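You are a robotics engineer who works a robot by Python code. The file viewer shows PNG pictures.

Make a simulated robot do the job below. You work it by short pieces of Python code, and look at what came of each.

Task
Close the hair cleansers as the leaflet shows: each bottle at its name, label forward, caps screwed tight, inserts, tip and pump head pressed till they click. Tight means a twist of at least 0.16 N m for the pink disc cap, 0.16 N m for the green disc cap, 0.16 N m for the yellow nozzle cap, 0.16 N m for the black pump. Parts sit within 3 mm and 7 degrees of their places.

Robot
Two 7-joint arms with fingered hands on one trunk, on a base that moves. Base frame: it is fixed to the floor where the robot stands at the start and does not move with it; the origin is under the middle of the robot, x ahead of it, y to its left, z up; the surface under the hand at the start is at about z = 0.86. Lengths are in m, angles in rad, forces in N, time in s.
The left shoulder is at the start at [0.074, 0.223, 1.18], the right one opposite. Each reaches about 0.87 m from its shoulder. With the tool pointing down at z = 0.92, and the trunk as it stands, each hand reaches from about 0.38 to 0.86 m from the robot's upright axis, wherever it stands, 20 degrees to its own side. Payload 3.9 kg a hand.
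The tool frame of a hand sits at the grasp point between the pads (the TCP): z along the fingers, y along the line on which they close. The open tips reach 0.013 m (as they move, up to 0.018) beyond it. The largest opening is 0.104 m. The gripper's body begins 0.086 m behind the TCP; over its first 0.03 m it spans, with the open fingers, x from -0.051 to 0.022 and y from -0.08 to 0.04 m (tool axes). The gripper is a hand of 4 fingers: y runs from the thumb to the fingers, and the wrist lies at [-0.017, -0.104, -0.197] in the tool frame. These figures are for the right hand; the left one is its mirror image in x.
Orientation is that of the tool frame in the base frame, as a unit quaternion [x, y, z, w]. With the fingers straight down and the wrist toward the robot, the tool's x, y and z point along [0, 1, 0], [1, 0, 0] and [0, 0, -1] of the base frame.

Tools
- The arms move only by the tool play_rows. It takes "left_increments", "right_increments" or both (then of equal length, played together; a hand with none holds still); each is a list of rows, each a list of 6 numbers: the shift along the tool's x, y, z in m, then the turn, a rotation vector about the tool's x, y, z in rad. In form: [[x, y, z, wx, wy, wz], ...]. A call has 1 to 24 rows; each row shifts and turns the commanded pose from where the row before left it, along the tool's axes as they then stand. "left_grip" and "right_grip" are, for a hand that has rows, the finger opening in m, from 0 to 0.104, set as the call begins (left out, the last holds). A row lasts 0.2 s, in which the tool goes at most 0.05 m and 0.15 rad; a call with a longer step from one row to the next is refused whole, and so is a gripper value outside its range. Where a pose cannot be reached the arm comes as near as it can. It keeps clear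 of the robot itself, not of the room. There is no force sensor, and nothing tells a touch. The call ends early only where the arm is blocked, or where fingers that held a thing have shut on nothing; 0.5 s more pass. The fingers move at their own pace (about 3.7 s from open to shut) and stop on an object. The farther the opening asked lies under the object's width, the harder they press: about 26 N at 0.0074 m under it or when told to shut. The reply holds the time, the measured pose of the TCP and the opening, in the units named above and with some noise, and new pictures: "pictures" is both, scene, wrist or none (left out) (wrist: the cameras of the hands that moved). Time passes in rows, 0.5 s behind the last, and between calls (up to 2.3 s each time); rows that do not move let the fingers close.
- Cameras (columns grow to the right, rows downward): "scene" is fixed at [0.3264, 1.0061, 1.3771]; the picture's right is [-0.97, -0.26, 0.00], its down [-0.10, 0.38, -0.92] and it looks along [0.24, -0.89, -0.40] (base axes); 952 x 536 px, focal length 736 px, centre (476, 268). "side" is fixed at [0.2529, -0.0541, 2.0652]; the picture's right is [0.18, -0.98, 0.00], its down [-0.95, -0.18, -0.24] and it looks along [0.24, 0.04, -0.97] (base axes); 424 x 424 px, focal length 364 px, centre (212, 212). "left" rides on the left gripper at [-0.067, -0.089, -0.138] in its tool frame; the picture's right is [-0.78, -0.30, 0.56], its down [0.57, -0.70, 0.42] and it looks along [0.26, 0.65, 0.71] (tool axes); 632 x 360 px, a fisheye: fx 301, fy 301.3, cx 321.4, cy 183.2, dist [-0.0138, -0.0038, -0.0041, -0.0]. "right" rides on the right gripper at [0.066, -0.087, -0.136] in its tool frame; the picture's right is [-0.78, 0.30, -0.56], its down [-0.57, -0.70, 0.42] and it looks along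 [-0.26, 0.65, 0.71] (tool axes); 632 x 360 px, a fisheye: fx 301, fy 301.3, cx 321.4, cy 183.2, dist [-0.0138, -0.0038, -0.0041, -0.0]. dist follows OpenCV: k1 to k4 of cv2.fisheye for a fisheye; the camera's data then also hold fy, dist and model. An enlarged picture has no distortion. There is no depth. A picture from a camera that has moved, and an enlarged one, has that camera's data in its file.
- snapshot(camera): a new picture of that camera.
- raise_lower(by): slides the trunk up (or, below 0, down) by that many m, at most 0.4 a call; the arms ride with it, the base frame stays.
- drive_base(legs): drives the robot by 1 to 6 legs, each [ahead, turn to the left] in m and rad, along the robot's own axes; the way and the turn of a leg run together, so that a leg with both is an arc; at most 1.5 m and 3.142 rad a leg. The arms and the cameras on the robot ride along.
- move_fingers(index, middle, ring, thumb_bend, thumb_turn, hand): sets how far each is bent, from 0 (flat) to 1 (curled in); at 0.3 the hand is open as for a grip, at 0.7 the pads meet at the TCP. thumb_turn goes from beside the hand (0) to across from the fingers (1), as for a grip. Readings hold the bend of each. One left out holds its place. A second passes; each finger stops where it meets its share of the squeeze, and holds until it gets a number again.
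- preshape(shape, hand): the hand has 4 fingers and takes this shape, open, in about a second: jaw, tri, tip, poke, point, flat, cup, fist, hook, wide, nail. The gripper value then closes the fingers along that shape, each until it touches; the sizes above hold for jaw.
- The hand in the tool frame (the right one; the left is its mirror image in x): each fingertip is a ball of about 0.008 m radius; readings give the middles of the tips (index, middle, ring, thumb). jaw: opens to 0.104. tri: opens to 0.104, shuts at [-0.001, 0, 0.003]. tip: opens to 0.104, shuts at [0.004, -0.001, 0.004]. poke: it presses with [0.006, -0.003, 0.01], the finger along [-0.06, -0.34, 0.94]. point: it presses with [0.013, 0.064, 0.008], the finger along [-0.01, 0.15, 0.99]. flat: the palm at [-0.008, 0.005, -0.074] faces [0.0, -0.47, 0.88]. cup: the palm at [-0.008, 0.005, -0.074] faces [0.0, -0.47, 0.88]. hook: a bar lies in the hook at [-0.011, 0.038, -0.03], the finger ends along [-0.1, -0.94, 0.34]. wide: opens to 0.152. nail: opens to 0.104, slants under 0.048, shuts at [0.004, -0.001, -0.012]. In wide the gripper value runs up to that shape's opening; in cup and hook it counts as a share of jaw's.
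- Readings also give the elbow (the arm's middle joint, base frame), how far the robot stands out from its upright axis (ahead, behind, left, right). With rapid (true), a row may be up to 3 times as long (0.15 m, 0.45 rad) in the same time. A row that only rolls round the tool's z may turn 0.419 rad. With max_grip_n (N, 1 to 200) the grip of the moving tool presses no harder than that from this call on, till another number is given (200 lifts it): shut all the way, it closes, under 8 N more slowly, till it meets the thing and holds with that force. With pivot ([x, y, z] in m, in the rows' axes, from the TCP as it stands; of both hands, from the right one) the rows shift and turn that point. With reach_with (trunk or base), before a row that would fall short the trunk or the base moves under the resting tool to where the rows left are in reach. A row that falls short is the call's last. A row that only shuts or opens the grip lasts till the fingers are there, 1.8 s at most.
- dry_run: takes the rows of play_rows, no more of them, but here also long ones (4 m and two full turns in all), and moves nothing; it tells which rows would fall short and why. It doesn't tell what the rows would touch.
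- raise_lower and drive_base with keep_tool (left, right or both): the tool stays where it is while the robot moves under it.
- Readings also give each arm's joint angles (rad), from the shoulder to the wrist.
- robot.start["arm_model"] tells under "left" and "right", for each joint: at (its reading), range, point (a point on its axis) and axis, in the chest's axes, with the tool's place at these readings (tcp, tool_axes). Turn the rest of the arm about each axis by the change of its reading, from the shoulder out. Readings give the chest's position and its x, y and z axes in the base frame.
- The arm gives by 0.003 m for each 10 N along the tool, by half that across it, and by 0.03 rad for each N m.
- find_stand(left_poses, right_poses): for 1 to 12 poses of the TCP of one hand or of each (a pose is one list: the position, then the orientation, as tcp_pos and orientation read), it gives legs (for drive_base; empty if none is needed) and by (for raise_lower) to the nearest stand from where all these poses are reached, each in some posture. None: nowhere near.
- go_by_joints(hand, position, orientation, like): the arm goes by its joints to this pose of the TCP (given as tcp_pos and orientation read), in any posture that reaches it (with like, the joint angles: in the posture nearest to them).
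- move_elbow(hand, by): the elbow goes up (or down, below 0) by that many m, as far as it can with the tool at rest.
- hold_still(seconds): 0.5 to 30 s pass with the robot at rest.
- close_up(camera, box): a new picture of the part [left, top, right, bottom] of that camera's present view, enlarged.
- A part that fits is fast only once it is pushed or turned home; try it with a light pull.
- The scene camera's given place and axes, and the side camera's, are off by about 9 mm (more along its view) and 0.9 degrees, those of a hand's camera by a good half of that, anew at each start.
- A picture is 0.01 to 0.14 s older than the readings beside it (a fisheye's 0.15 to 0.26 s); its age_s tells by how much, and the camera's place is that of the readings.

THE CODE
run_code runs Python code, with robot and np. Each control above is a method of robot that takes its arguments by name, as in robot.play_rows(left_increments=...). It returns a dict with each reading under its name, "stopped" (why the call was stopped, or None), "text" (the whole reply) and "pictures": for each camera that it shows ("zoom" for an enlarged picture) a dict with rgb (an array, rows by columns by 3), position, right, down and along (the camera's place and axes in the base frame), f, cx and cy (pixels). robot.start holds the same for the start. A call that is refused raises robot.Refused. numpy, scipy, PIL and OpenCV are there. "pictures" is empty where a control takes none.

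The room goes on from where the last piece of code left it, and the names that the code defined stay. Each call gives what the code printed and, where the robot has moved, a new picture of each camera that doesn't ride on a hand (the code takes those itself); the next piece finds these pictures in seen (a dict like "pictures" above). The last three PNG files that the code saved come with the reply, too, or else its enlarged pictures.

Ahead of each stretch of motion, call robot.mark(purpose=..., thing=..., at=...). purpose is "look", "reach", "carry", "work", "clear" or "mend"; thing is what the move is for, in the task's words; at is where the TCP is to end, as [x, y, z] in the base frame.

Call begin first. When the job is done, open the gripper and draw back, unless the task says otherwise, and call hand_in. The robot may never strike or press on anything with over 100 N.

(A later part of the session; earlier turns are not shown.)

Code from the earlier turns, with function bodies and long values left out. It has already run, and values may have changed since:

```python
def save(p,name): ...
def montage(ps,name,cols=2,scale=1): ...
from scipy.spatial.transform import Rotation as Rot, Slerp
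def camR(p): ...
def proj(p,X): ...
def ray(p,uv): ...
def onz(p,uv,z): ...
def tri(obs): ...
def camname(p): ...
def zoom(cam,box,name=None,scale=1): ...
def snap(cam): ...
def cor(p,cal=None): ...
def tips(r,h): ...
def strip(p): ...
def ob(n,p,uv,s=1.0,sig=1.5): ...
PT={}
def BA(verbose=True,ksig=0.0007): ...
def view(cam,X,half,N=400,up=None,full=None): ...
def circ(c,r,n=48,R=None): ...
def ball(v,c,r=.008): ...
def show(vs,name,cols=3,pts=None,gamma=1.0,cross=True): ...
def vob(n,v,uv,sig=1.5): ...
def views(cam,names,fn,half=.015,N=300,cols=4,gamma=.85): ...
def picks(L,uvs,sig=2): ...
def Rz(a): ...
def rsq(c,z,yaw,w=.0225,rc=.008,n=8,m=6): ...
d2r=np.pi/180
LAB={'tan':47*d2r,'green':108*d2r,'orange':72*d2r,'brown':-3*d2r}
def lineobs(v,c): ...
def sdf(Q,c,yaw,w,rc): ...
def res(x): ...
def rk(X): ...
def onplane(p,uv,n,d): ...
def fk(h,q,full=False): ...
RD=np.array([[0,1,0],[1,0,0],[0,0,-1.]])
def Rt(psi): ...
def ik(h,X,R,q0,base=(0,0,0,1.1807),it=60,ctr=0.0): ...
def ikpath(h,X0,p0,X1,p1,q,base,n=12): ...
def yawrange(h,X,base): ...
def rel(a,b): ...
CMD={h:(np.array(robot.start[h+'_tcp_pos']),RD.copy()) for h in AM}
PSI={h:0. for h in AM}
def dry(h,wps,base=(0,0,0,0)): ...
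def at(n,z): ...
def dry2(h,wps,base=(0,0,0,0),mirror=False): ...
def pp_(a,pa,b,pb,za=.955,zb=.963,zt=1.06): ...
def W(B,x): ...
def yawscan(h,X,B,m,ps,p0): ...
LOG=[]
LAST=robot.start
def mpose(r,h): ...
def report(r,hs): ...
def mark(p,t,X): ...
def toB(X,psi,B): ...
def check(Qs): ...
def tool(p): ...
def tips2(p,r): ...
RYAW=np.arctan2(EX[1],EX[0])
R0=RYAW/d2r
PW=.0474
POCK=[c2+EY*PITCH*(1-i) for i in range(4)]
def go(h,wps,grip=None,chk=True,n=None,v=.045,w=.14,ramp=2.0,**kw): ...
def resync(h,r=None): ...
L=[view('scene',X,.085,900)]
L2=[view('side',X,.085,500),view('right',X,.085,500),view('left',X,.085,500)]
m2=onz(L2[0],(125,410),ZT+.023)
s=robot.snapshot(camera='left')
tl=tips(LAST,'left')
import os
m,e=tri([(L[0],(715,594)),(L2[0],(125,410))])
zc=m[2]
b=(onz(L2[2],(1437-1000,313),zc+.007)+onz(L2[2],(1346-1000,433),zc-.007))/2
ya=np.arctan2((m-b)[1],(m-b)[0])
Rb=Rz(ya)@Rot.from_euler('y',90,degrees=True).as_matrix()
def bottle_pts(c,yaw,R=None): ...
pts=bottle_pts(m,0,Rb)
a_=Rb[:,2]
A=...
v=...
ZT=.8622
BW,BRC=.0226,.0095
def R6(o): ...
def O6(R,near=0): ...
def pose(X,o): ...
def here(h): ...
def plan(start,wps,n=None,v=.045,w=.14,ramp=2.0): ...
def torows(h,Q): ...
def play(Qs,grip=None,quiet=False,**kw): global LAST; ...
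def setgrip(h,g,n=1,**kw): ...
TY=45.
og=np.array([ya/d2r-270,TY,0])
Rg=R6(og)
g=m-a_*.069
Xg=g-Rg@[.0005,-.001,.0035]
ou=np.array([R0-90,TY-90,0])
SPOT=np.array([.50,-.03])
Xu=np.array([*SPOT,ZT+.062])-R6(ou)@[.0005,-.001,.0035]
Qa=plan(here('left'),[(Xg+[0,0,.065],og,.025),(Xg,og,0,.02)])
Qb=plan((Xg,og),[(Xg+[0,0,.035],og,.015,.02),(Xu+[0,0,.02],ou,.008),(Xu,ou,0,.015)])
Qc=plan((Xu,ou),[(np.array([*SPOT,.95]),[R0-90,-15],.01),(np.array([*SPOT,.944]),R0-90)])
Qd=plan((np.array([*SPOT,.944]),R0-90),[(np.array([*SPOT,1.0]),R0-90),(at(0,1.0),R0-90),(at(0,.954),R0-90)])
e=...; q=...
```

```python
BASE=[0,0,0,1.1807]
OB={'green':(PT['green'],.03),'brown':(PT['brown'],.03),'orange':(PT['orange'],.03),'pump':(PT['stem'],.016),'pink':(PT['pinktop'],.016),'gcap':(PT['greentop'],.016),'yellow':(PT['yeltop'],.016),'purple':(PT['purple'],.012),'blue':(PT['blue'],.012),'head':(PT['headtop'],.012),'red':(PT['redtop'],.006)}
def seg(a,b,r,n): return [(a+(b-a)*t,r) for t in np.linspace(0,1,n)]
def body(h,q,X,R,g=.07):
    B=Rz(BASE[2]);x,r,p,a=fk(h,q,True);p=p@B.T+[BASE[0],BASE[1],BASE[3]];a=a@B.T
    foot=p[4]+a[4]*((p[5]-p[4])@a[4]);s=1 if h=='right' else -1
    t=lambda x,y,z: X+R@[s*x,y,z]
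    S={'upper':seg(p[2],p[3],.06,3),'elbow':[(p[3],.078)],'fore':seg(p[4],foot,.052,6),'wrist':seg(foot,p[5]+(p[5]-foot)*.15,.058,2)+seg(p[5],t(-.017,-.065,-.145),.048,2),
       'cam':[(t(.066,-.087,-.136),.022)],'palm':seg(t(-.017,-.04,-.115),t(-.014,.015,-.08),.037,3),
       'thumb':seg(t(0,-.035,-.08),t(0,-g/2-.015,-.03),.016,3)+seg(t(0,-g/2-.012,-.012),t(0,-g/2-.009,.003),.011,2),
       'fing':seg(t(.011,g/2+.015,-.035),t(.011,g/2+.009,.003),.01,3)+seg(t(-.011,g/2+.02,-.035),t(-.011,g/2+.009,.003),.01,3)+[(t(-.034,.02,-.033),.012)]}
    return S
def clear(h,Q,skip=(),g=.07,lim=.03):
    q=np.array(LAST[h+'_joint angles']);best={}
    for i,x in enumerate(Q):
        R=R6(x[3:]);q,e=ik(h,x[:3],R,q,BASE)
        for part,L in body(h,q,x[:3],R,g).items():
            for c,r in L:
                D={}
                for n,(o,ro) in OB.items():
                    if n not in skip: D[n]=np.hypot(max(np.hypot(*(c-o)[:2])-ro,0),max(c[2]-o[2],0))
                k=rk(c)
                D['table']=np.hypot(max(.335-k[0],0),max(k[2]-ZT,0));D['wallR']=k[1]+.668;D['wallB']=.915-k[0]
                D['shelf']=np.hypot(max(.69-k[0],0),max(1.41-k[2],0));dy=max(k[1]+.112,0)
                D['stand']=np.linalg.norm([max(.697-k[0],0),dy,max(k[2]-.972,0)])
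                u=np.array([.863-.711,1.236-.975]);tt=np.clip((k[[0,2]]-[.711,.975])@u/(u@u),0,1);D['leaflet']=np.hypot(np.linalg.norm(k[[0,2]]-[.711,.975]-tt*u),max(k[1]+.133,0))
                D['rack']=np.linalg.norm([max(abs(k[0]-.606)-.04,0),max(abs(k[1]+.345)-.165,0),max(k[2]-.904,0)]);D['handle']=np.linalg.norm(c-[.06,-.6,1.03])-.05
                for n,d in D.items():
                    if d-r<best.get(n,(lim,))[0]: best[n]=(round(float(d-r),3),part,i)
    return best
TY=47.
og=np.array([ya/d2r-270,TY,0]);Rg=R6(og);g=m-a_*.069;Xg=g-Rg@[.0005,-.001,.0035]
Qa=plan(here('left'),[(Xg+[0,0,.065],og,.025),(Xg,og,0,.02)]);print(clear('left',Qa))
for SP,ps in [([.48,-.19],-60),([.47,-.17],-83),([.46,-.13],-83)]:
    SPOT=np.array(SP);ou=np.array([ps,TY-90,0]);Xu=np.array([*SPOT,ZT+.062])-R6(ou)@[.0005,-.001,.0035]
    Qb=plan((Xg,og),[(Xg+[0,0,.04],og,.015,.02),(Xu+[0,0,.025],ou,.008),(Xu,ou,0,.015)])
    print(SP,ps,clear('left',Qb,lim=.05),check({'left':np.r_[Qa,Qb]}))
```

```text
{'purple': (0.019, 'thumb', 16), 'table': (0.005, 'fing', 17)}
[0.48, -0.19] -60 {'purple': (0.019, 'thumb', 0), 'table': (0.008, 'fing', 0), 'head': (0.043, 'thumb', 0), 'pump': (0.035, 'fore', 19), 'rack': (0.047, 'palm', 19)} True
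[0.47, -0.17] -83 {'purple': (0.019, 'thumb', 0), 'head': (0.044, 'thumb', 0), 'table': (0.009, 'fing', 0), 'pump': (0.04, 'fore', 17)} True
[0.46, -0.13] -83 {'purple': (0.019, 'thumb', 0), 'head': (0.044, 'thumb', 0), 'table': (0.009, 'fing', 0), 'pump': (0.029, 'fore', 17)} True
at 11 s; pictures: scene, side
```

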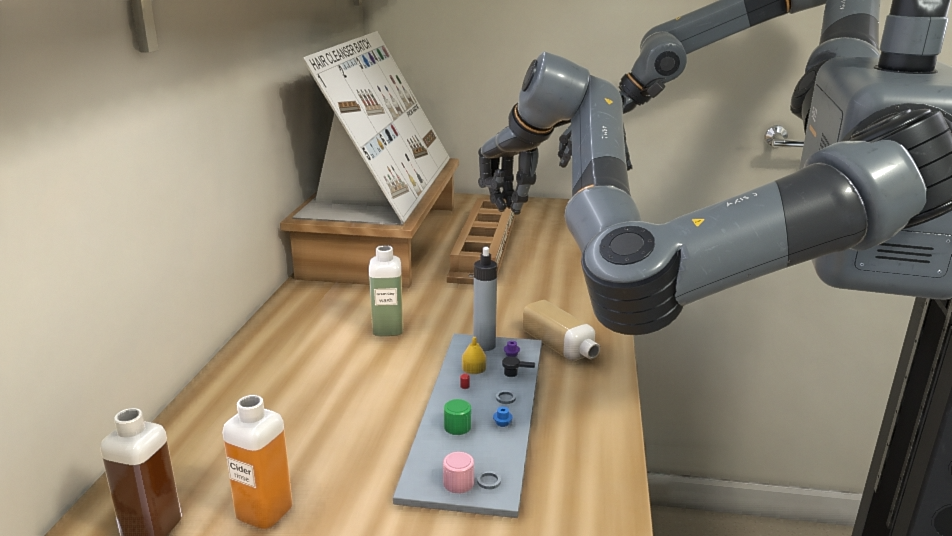

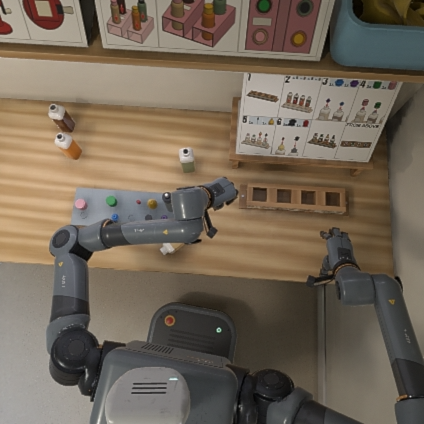

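```python
mark('mend','Milk & Honey bottle',Xg)
r=play({'left':Qa},{'left':.066})
def gviews(c,half=.05,N=500,cams=('scene','left','side'),pts=None,fn='a.png',h='left',gamma=.75):
    tl=tips2(snap(h),LAST);A=[view(cam,c,half,N) for cam in cams]
    for v in A: v['pts']=[np.concatenate([ball(v,t) for t in tl[[0,1,3]]])]
    if fn: show(A,fn,len(cams),pts,gamma,False)
    return A
A0=gviews(g,pts=pts);print(r['left_fingertips'],r['left_elbow'],tool(snap('left'))[0]-Xg)
```

```text
left t 15.5 tcp [0.4354 0.0836 0.8848] err mm [ 0.6  1.3 -2. ] rot err deg [ 0.13  0.11 -0.02] grip 0.0685 q [0.328, 1.29, -0.644, 2.332, 1.841, -0.712, -1.895]
[[-0.0107, 0.0404, 0.004], [0.0111, 0.0402, 0.0039], [0.0301, -0.0077, -0.0539], [-0.0002, -0.0422, 0.003]] [0.1555, 0.4903, 1.1008] [ 0.0011  0.001  -0.0007]
at 15 s; pictures: scene, side, a.png
```

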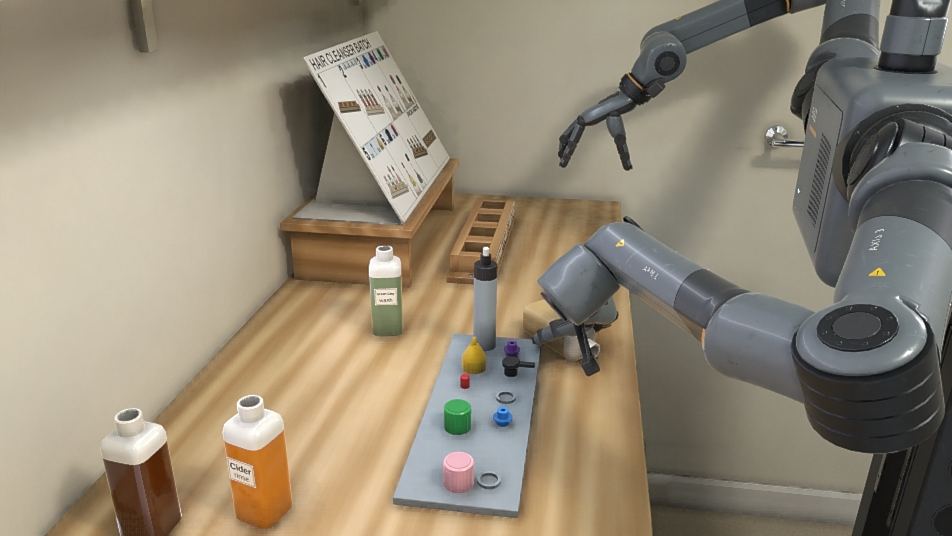

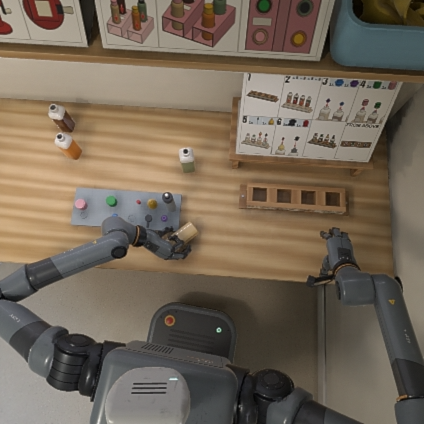

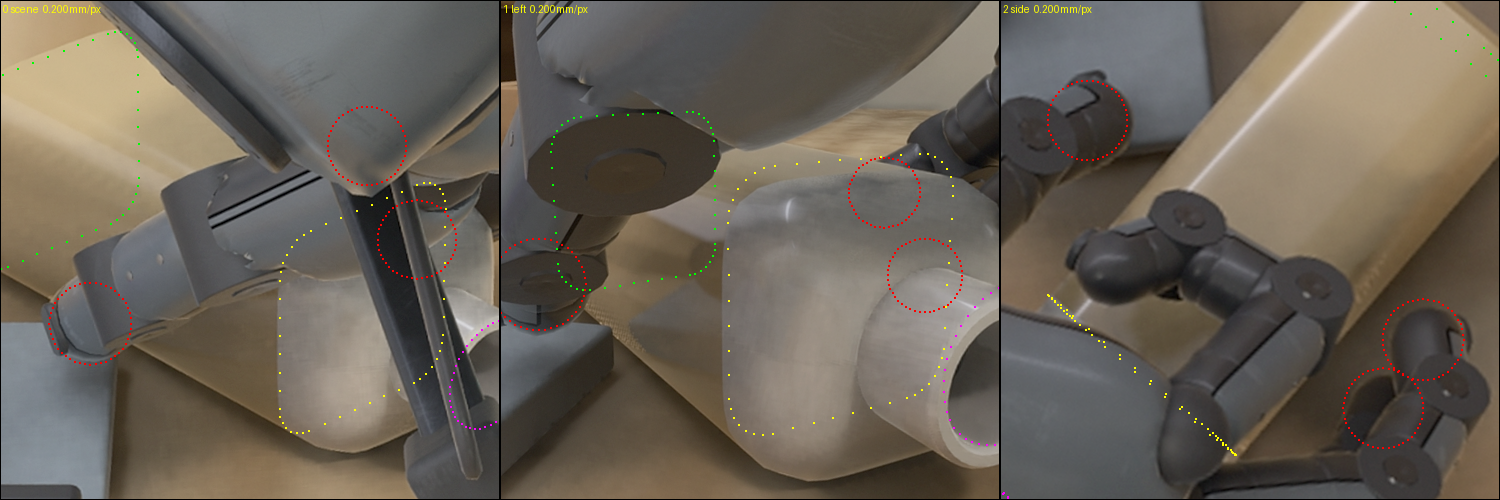

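```python
r=setgrip('left',0,max_grip_n=200)
A1=gviews(g,fn=None,N=400)
r=go('left',[(Xg+[0,0,.008],og,0,.008)],chk=False,ramp=1);print(r['left_fingertips'],r['left_bend'])
A2=gviews(g+[0,0,.008],fn=None,N=400)
r=robot.hold_still(seconds=1.5);LAST=r;report(r,['left']);print(r['left_fingertips'],r['left_bend'])
A3=gviews(g+[0,0,.008],fn=None,N=400)
for v in A1: v['pts']+=pts
for v in A2+A3: v['pts']+=[p+[0,0,.008] for p in pts]
show(A1+A2+A3,'a.png',3,None,.75,False)
```

```text
left t 17.6 tcp [0.4353 0.0836 0.8848] err mm [ 0.5  1.3 -2. ] rot err deg [ 0.18  0.25 -0.  ] grip 0.0372 q [0.328, 1.288, -0.644, 2.332, 1.84, -0.714, -1.894]
  tips [[-0.0089, 0.0271, 0.0044], [0.0112, 0.0265, 0.0044], [0.0293, -0.0065, -0.0595], [0.0002, -0.0292, 0.0028]] [0.55, 0.55, 0.99, 0.59, 1.0]
left t 18.6 tcp [0.4348 0.0836 0.8941] err mm [-0.   1.3 -0.7] rot err deg [ 0.18  0.25 -0.  ] grip 0.0362 q [0.333, 1.3, -0.627, 2.347, 1.85, -0.717, -1.876]
[[-0.0089, 0.0271, 0.0044], [0.0112, 0.0265, 0.0044], [0.0296, -0.0048, -0.0643], [0.0002, -0.0292, 0.0028]] [0.55, 0.55, 1.0, 0.6, 1.0]
left t 20.1 tcp [0.4349 0.0836 0.8939] err mm [ 0.1  1.3 -0.9] rot err deg [ 0.18  0.25 -0.  ] grip 0.0362 q [0.333, 1.3, -0.627, 2.346, 1.85, -0.717, -1.878]
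[[-0.0089, 0.0271, 0.0044], [0.0112, 0.0265, 0.0044], [0.0296, -0.0048, -0.0643], [0.0002, -0.0292, 0.0028]] [0.55, 0.55, 1.0, 0.6, 1.0]
at 20 s; pictures: scene, side, a.png
```

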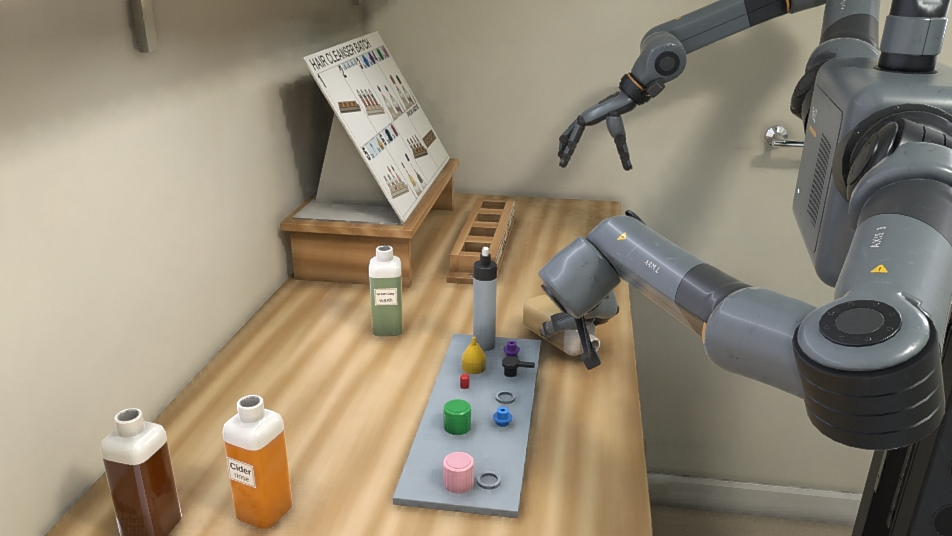

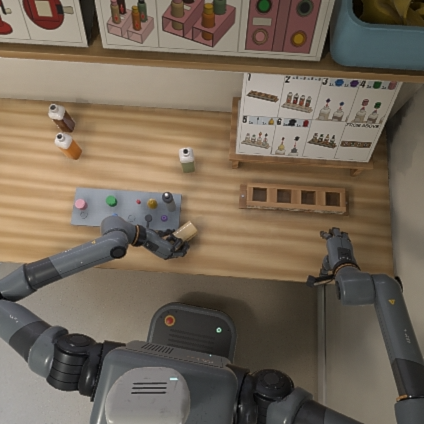

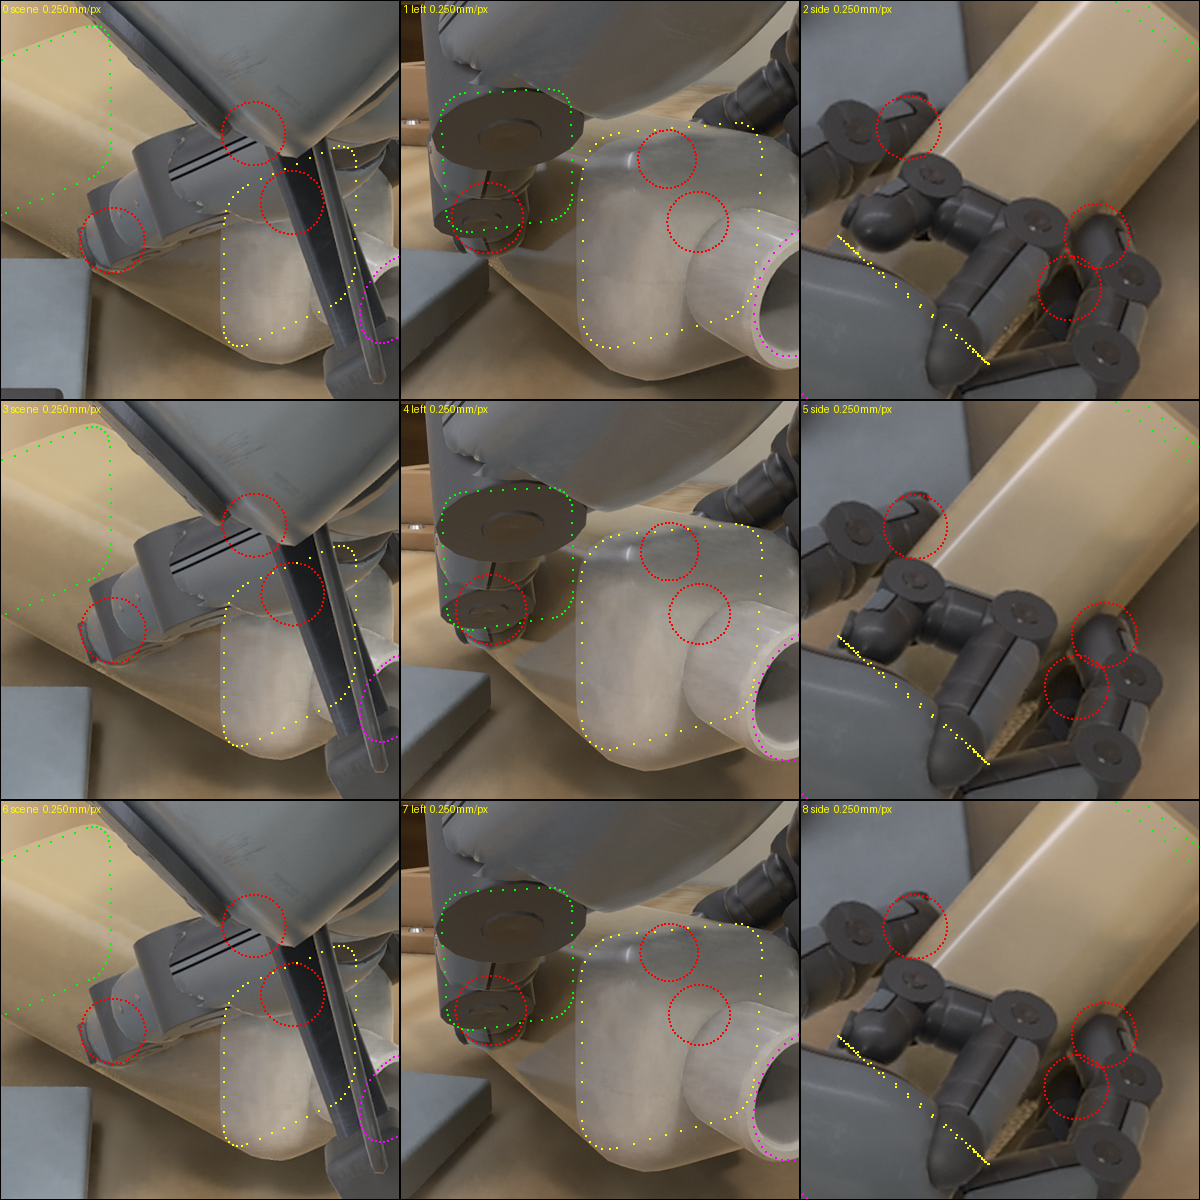

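```python
SPOT=np.array([.47,-.17]);ou=np.array([R0-90,TY-90,0]);Xu=np.array([*SPOT,ZT+.062])-R6(ou)@[.0005,-.001,.0035]
Qb=plan(here('left'),[(Xg+[0,0,.04],og,.015,.015),(Xu+[0,0,.022],ou,.008,.025),(Xu+[0,0,.006],ou,0,.012)],w=.095)
print(len(Qb));assert check({'left':Qb})
r=play({'left':Qb});print(r['left_fingertips'],r['left_bend'],r['left_elbow'])
c=np.array([*SPOT,ZT+.131+.006])
A=gviews(c-[0,0,.065],.08,500,('scene','right','left'),bottle_pts(c,RYAW))
```

```text
24
left t 25.2 tcp [ 0.4736 -0.1708  0.9314] err mm [ 1.5 -0.  -1.7] rot err deg [ 0.14 -0.09  0.02] grip 0.0361 q [1.175, 0.218, -0.93, 1.124, 1.944, -1.349, -0.262]
[[-0.0089, 0.0271, 0.0044], [0.0112, 0.0265, 0.0044], [0.0296, -0.0048, -0.0643], [0.0002, -0.0292, 0.0028]] [0.55, 0.55, 1.0, 0.6, 1.0] [0.3581, 0.2031, 1.088]
at 25 s; pictures: scene, side, a.png
```

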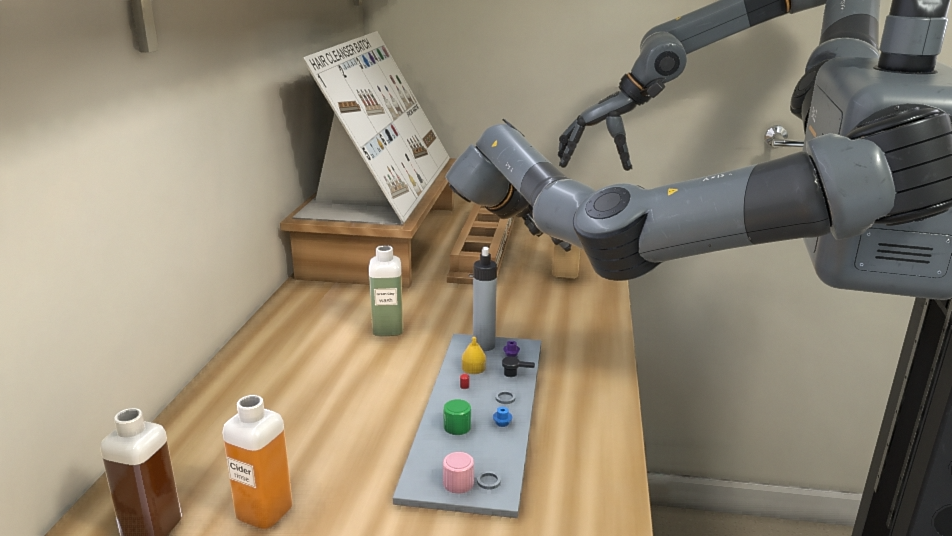

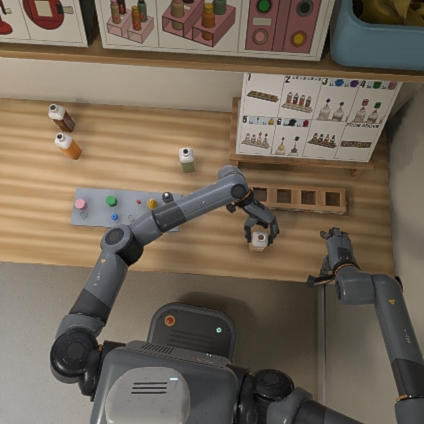

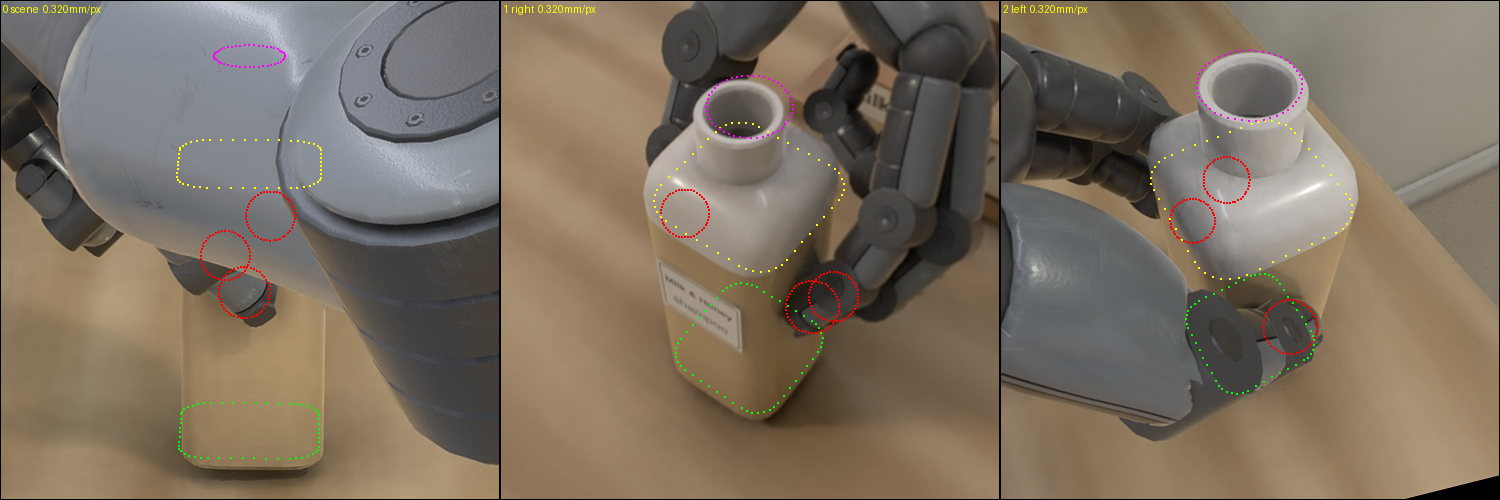

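```python
go('left',[(Xu+[0,0,.001],ou,0,.005)],chk=False,ramp=1)
setgrip('left',.066)
c=np.array([*SPOT,.9932])
A=[view('side',c,.02,400),view('right',c,.02,400),view('left',c,.02,400),view('side',c-[0,0,.05],.045,400),view('right',c-[0,0,.06],.06,400),view('scene',c-[0,0,.11],.04,400)]
show(A,'a.png',3,bottle_pts(c,RYAW),.8)
```

```text
left t 26.2 tcp [ 0.4745 -0.1706  0.9264] err mm [ 2.4  0.2 -1.7] rot err deg [ 0.14 -0.09  0.02] grip 0.0361 q [1.169, 0.213, -0.932, 1.114, 1.939, -1.347, -0.272]
left t 27.6 tcp [ 0.4745 -0.1704  0.9266] err mm [ 2.4  0.4 -1.5] rot err deg [ 0.14 -0.09  0.02] grip 0.0678 q [1.169, 0.213, -0.932, 1.114, 1.939, -1.349, -0.272]
  tips [[-0.0099, 0.0406, 0.0042], [0.0111, 0.0413, 0.0039], [0.0302, -0.0067, -0.0557], [0.0008, -0.0418, 0.0034]] [0.45, 0.45, 0.95, 0.44, 1.0]
at 28 s; pictures: scene, side, a.png
```

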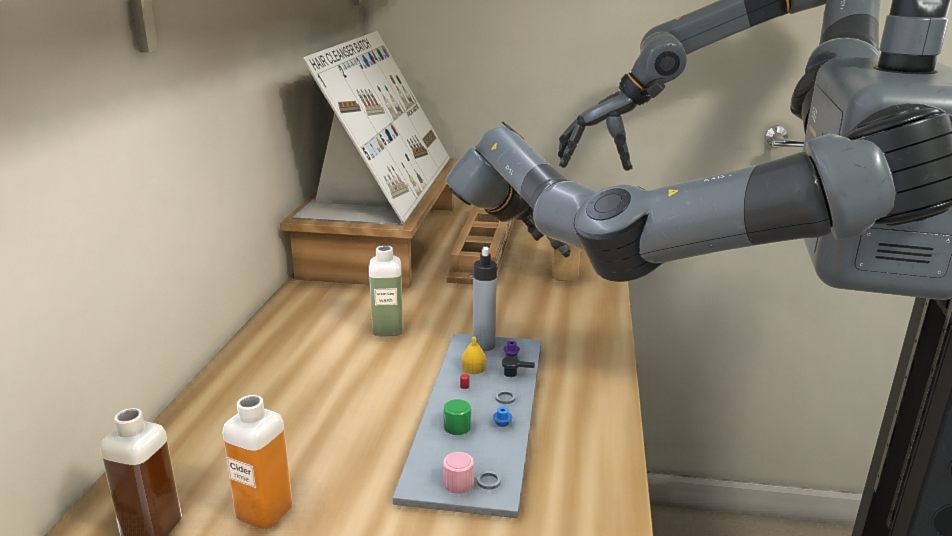

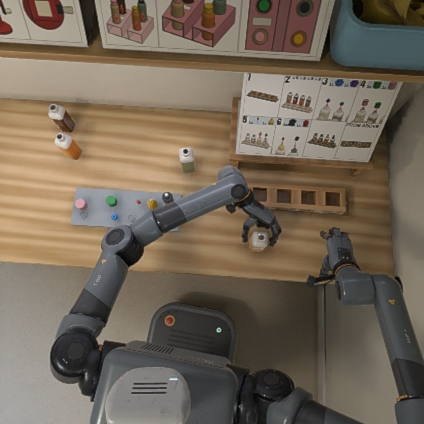

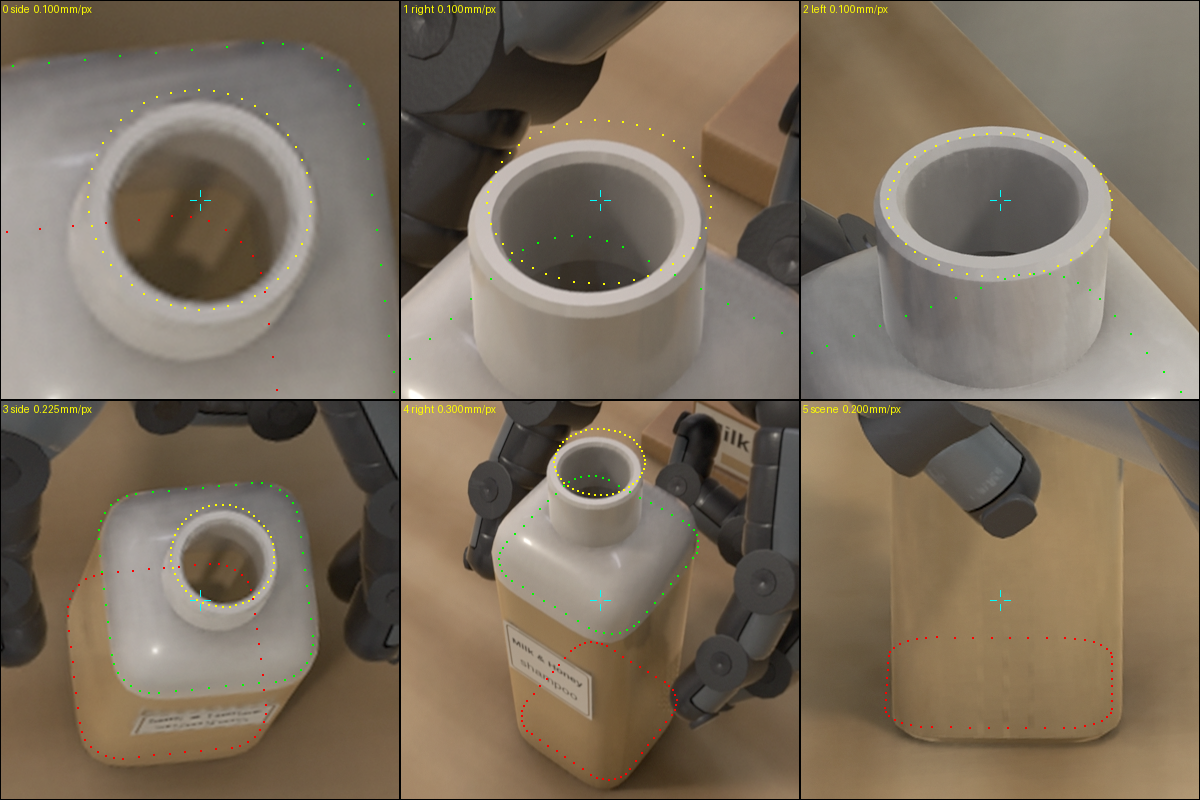

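```python
PT['tan']=onz(A[0],(203,211),.9932);print(PT['tan'])
Xt=Xg+[.0011,.001,-.0007]
for v,uvs in ((A0[2],[(313,290),(186,217)]),(A1[2],[(243,222),(135,175)])):
    for uv in uvs: print(Rg.T@(onplane(v,uv,Rg[:,0],Xt@Rg[:,0]+.038)-Xt))
```

```text
[ 0.4689 -0.1703  0.9932]
[ 0.038   0.0247 -0.0322]
[ 0.038  -0.0025 -0.0389]
[ 0.038   0.0216 -0.0312]
[ 0.038  -0.0044 -0.0423]
at 28 s; pictures: none, as the robot has not moved
```

```python
ZG=.950;p=R0-90
def grip_at(c,z,psi,off=(.0005,-.001)): return np.array([c[0],c[1],z])-R6(psi)@[off[0],off[1],0]
X1=grip_at(PT['tan'],ZG,p)-[.0005,0,0]
mark('mend','Milk & Honey bottle',X1)
Q=plan(here('left'),[(X1+[0,0,.002],[p,-15],.01),(X1,p)]);print(clear('left',Q));assert check({'left':Q})
play({'left':Q})
r=setgrip('left',0)
A=gviews(at('tan',.95),.05,400,('side','right','left'),bottle_pts(PT['tan'],RYAW))
print(tool(snap('left'))[0]-CMD['left'][0])
```

```text
{}
left t 29.5 tcp [ 0.4692 -0.1712  0.9481] err mm [ 1.2  0.2 -1.9] rot err deg [-0.22 -0.24  0.07] grip 0.0679 q [1.251, 0.501, -1.194, 1.831, 1.285, -0.993, 0.087]
left t 31.4 tcp [ 0.469  -0.1711  0.9476] err mm [ 1.   0.3 -2.4] rot err deg [-0.11 -0.12  0.07] grip 0.0358 q [1.25, 0.499, -1.194, 1.829, 1.288, -0.993, 0.086]
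  tips [[-0.0091, 0.0258, 0.0046], [0.0113, 0.0262, 0.0033], [0.0302, -0.0074, -0.0586], [0.0007, -0.0296, 0.0029]] [0.56, 0.56, 0.99, 0.6, 1.0]
[ 0.0008  0.0006 -0.0015]
at 31 s; pictures: scene, side, a.png
```

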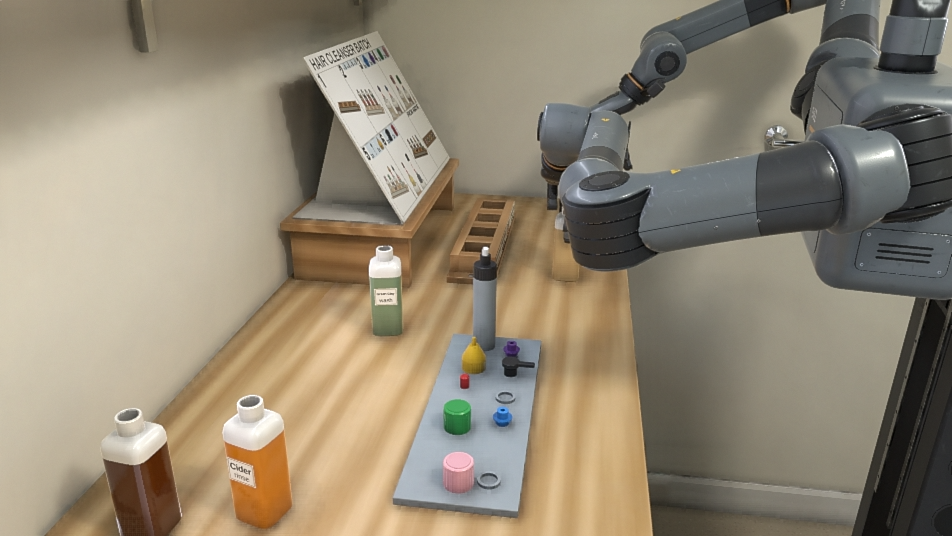

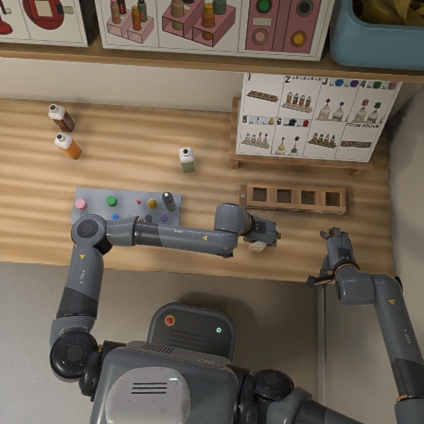

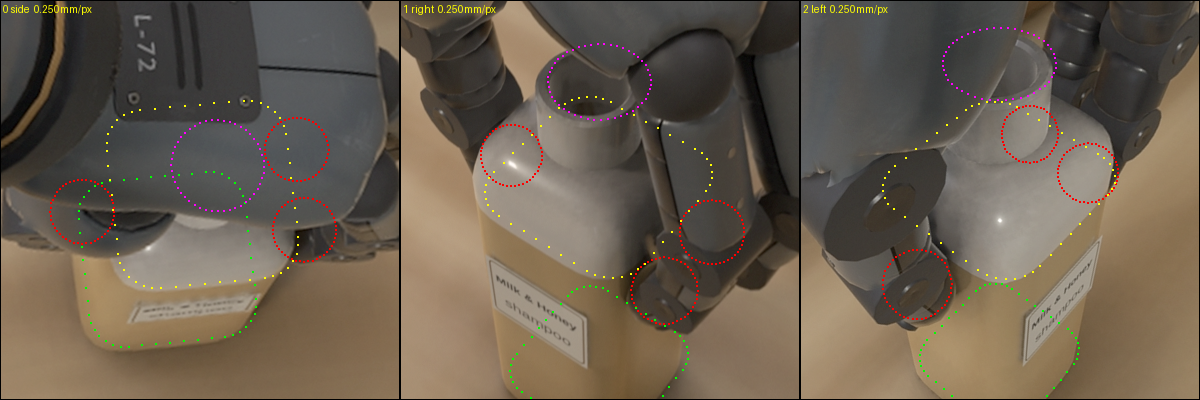

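```python
OFF=(.0005,-.002)
mark('carry','Milk & Honey bottle',grip_at(POCK[0],.958,p,OFF))
r=go('left',[(X1+[0,0,.062],p,.03,.02),(grip_at(POCK[0],1.012,p,OFF),p,.008,.025),(grip_at(POCK[0],.998,p,OFF),p,0,.01)]);print(r['left_fingertips'])
def bviews(i,fn='a.png',cams=('scene','right','left','side'),dz=.0432,off=(0,0,0)):
    c=np.array([*POCK[i][:2],CMD['left'][0][2]+dz])+off
    L=[view(cam,c-[0,0,.02],.038,380) for cam in cams]+[view(cam,c-[0,0,.128],.038,380) for cam in cams]
    show(L,fn,len(cams),bottle_pts(c,RYAW)+[rsq(POCK[i],POCK[i][2],RYAW,PW/2,.0001,1,10)],.75,False);return L
L=bviews(0)
print(tool(snap('left'))[0]-CMD['left'][0])
```

```text
left t 34.3 tcp [ 0.6283 -0.153   0.9978] err mm [ 0.9  2.2 -0.2] rot err deg [-0.34 -0.02  0.07] grip 0.0352 q [1.428, 0.274, -1.0, 1.073, 1.597, -1.148, -0.48]
[[-0.0091, 0.0258, 0.0046], [0.0113, 0.0262, 0.0033], [0.0296, -0.0051, -0.0636], [0.0007, -0.0296, 0.0029]]
[ 0.0014 -0.0004  0.0004]
at 34 s; pictures: scene, side, a.png
```

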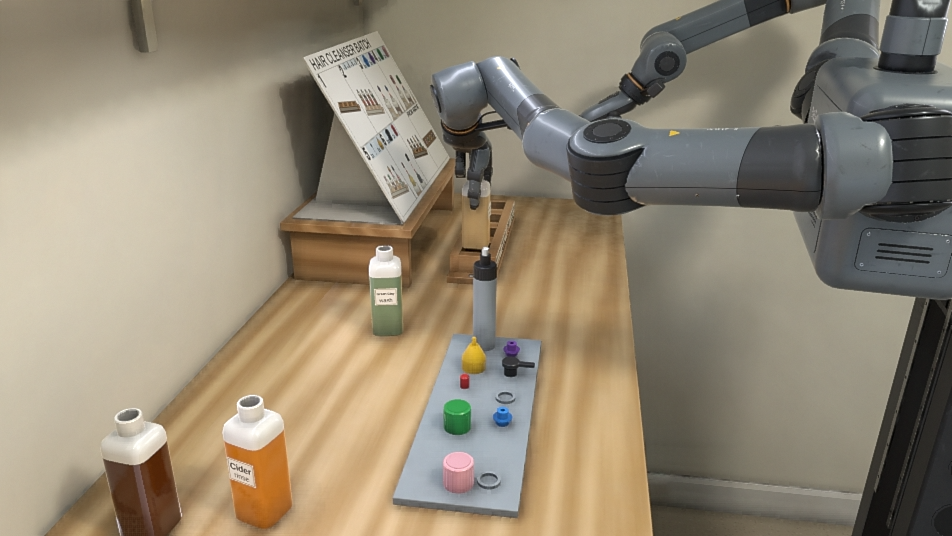

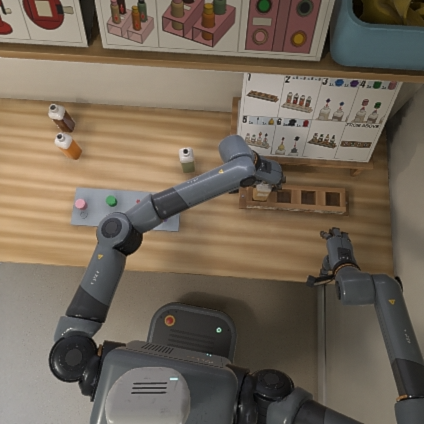

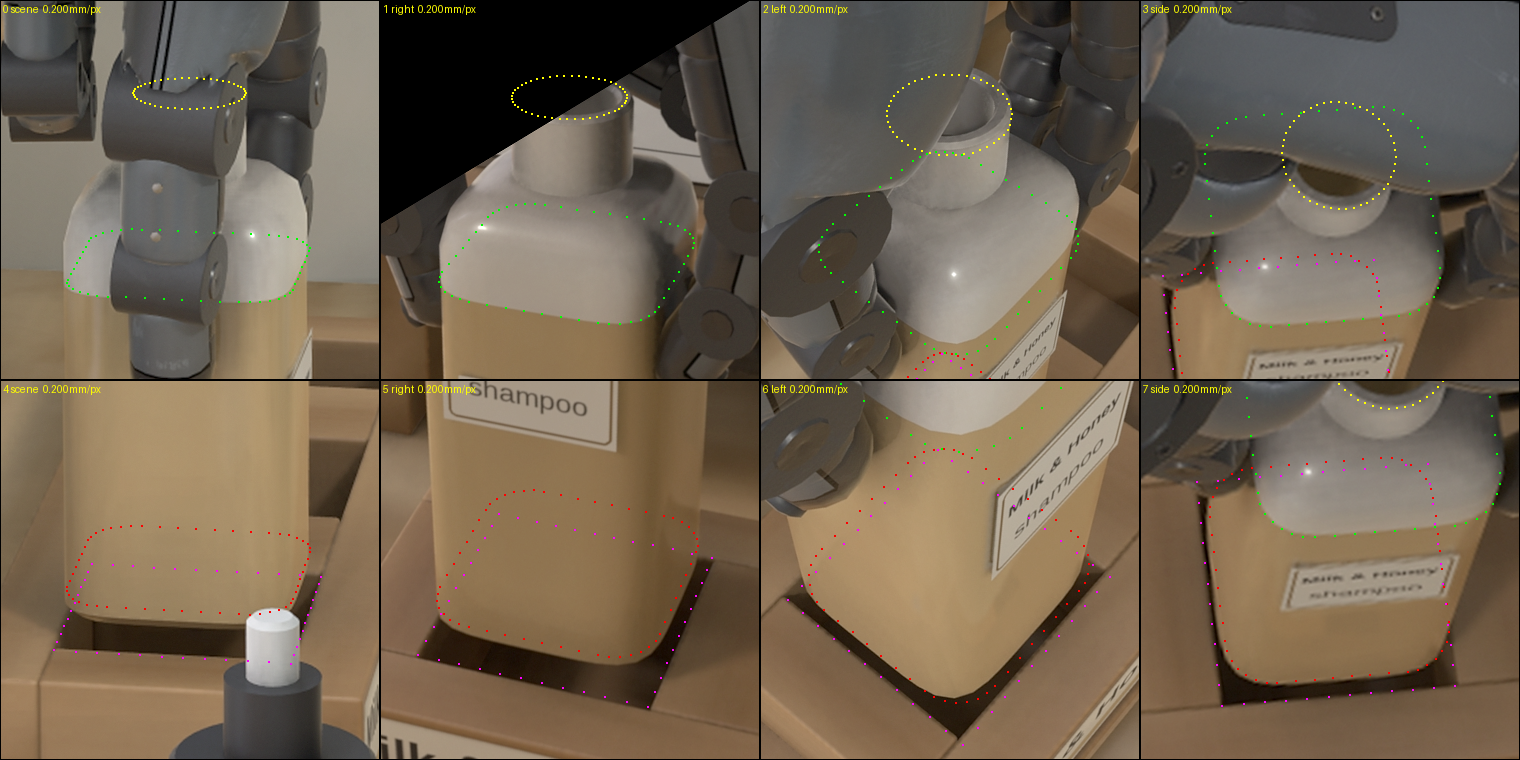

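```python
r=go('left',[(grip_at(POCK[0],.9595,p,OFF)+[-.0003,0,0],p,0,.012)]);print(r['left_fingertips'])
L=bviews(0,cams=('scene','right'))
```

```text
left t 36.0 tcp [ 0.6277 -0.1539  0.9607] err mm [0.6 1.3 1.2] rot err deg [-0.11 -0.01  0.07] grip 0.0352 q [1.382, 0.258, -1.044, 1.059, 1.587, -1.091, -0.508]
[[-0.0091, 0.0258, 0.0046], [0.0113, 0.0262, 0.0033], [0.0296, -0.0051, -0.0636], [0.0007, -0.0296, 0.0029]]
at 36 s; pictures: scene, side, a.png
```

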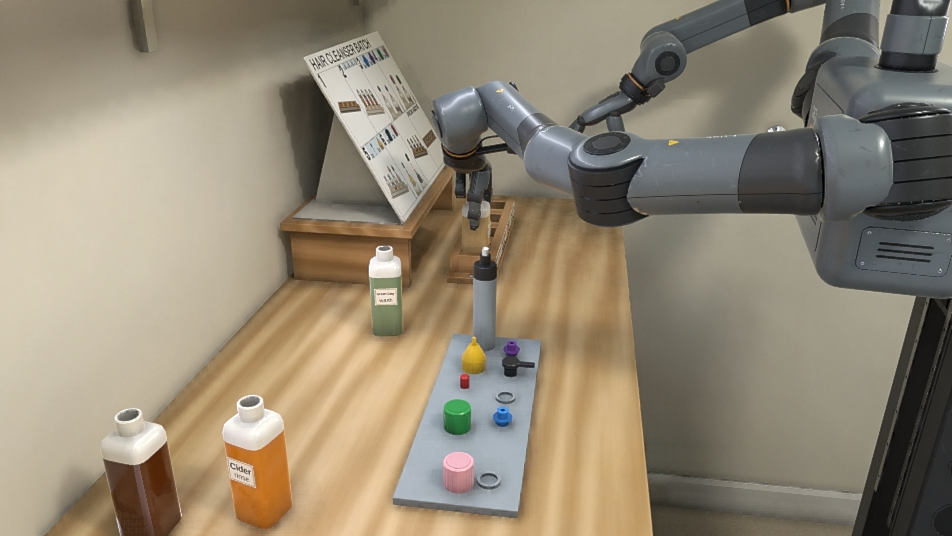

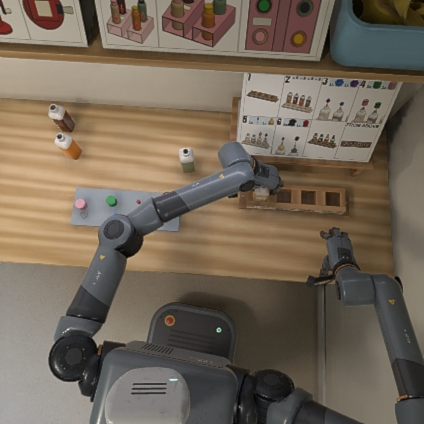

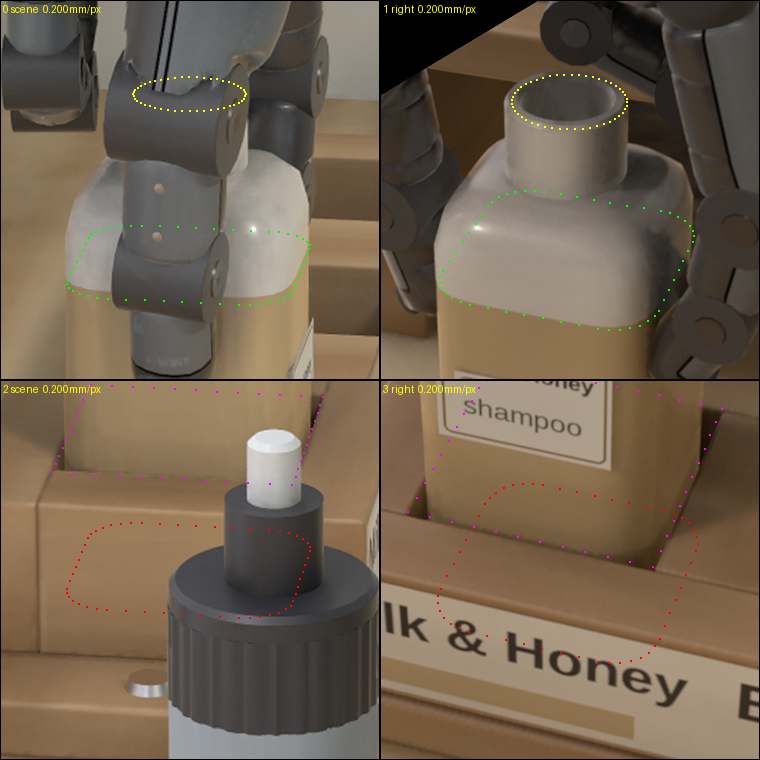

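```python
mark('clear','Milk & Honey bottle',at(0,1.06))
setgrip('left',.062)
r=robot.raise_lower(by=.10);LAST=r;print(r['stopped'],r['time_s'],r['left_tcp_pos'],r['right_tcp_pos'],r['chest position'])
mark('reach','Green Clay bottle',at('green',ZG))
r=robot.drive_base(legs=[[.122,-15*d2r]],keep_tool='left');LAST=r;print(r['text'])
def setbase(r):
    c=r['chest position'];a=r['chest axes'][0];BASE[:]=[c[0],c[1],np.arctan2(a[1],a[0]),c[2]]
setbase(r);print(BASE)
resync('left');resync('right')
montage([snap('left'),snap('right')],'a.png',2)
print(seen['scene']['position'],r['pictures']['scene']['position'])
```

```text
left t 37.4 tcp [ 0.6295 -0.1549  0.9579] err mm [ 2.4  0.3 -1.6] rot err deg [0.   0.   0.07] grip 0.0622 q [1.379, 0.257, -1.044, 1.059, 1.585, -1.089, -0.508]
  tips [[-0.0102, 0.0388, 0.004], [0.0116, 0.0387, 0.0041], [0.0298, -0.0068, -0.055], [0.0003, -0.0396, 0.0039]] [0.46, 0.46, 0.96, 0.46, 1.0]
None 39.2 [0.6289, -0.1553, 1.0573] [0.4491, -0.3518, 1.1189] [-0.0004, -0.0017, 1.2789]
time_s: 44.5
left_tcp_pos: [0.629, -0.1534, 1.0584]
left_orientation: [0.998, 0.06, 0.003, 0.0]
left_grip_width: 0.0624
left_shape: tri
left_bend: [0.46, 0.46, 0.95, 0.46, 1.0]
left_fingertips: [[-0.0102, 0.0388, 0.004], [0.0116, 0.0387, 0.0041], [0.0299, -0.0073, -0.054], [0.0003, -0.0396, 0.0039]]
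left_joint angles: [1.138, 0.808, -1.061, 1.869, 1.386, -1.011, -0.021]
left_elbow: [0.4952, 0.2754, 1.2313]
right_tcp_pos: [0.4637, -0.4444, 1.12]
right_orientation: [0.775, 0.632, 0.001, -0.002]
right_grip_width: 0.1037
right_shape: jaw
right_bend: [0.3, 0.3, 0.3, 0.3, 0.98]
right_fingertips: [[0.0115, 0.0592, 0.0028], [-0.011, 0.0589, 0.004], [-0.0354, 0.06, 0.0001], [0.0002, -0.0595, 0.001]]
right_joint angles: [0.572, 2.304, -0.815, 2.173, -1.248, 0.515, -2.84]
right_elbow: [0.0452, -0.4616, 1.4541]
trunk travel left (down, up): [-0.732, 0.208]
robot x, y, heading: [0.0908, -0.01, -0.202]
stands out: [0.608, 0.243, 0.427, 0.524]
chest position: [0.0946, -0.0097, 1.2807]
chest axes: [[0.9795, -0.2012, -0.0001], [0.2012, 0.9795, 0.0001], [0.0001, -0.0001, 1.0]]
stopped in leg 1: the robot was blocked (the scanner: something stands in the base's way); the commanded pose is now the measured one
[0.0946, -0.0097, np.float64(-0.20259291631114112), 1.2807]
left resync [ 0.629  -0.1534  1.0584] [ 0.6293 -0.154   1.0593] -83.12785022087924
right resync [ 0.4637 -0.4444  1.12  ] [ 0.4629 -0.4429  1.1194] -11.571009911694803
[0.3264 1.0061 1.3771] [0.3264 1.0061 1.3771]
at 44 s; pictures: scene, side, a.png
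```

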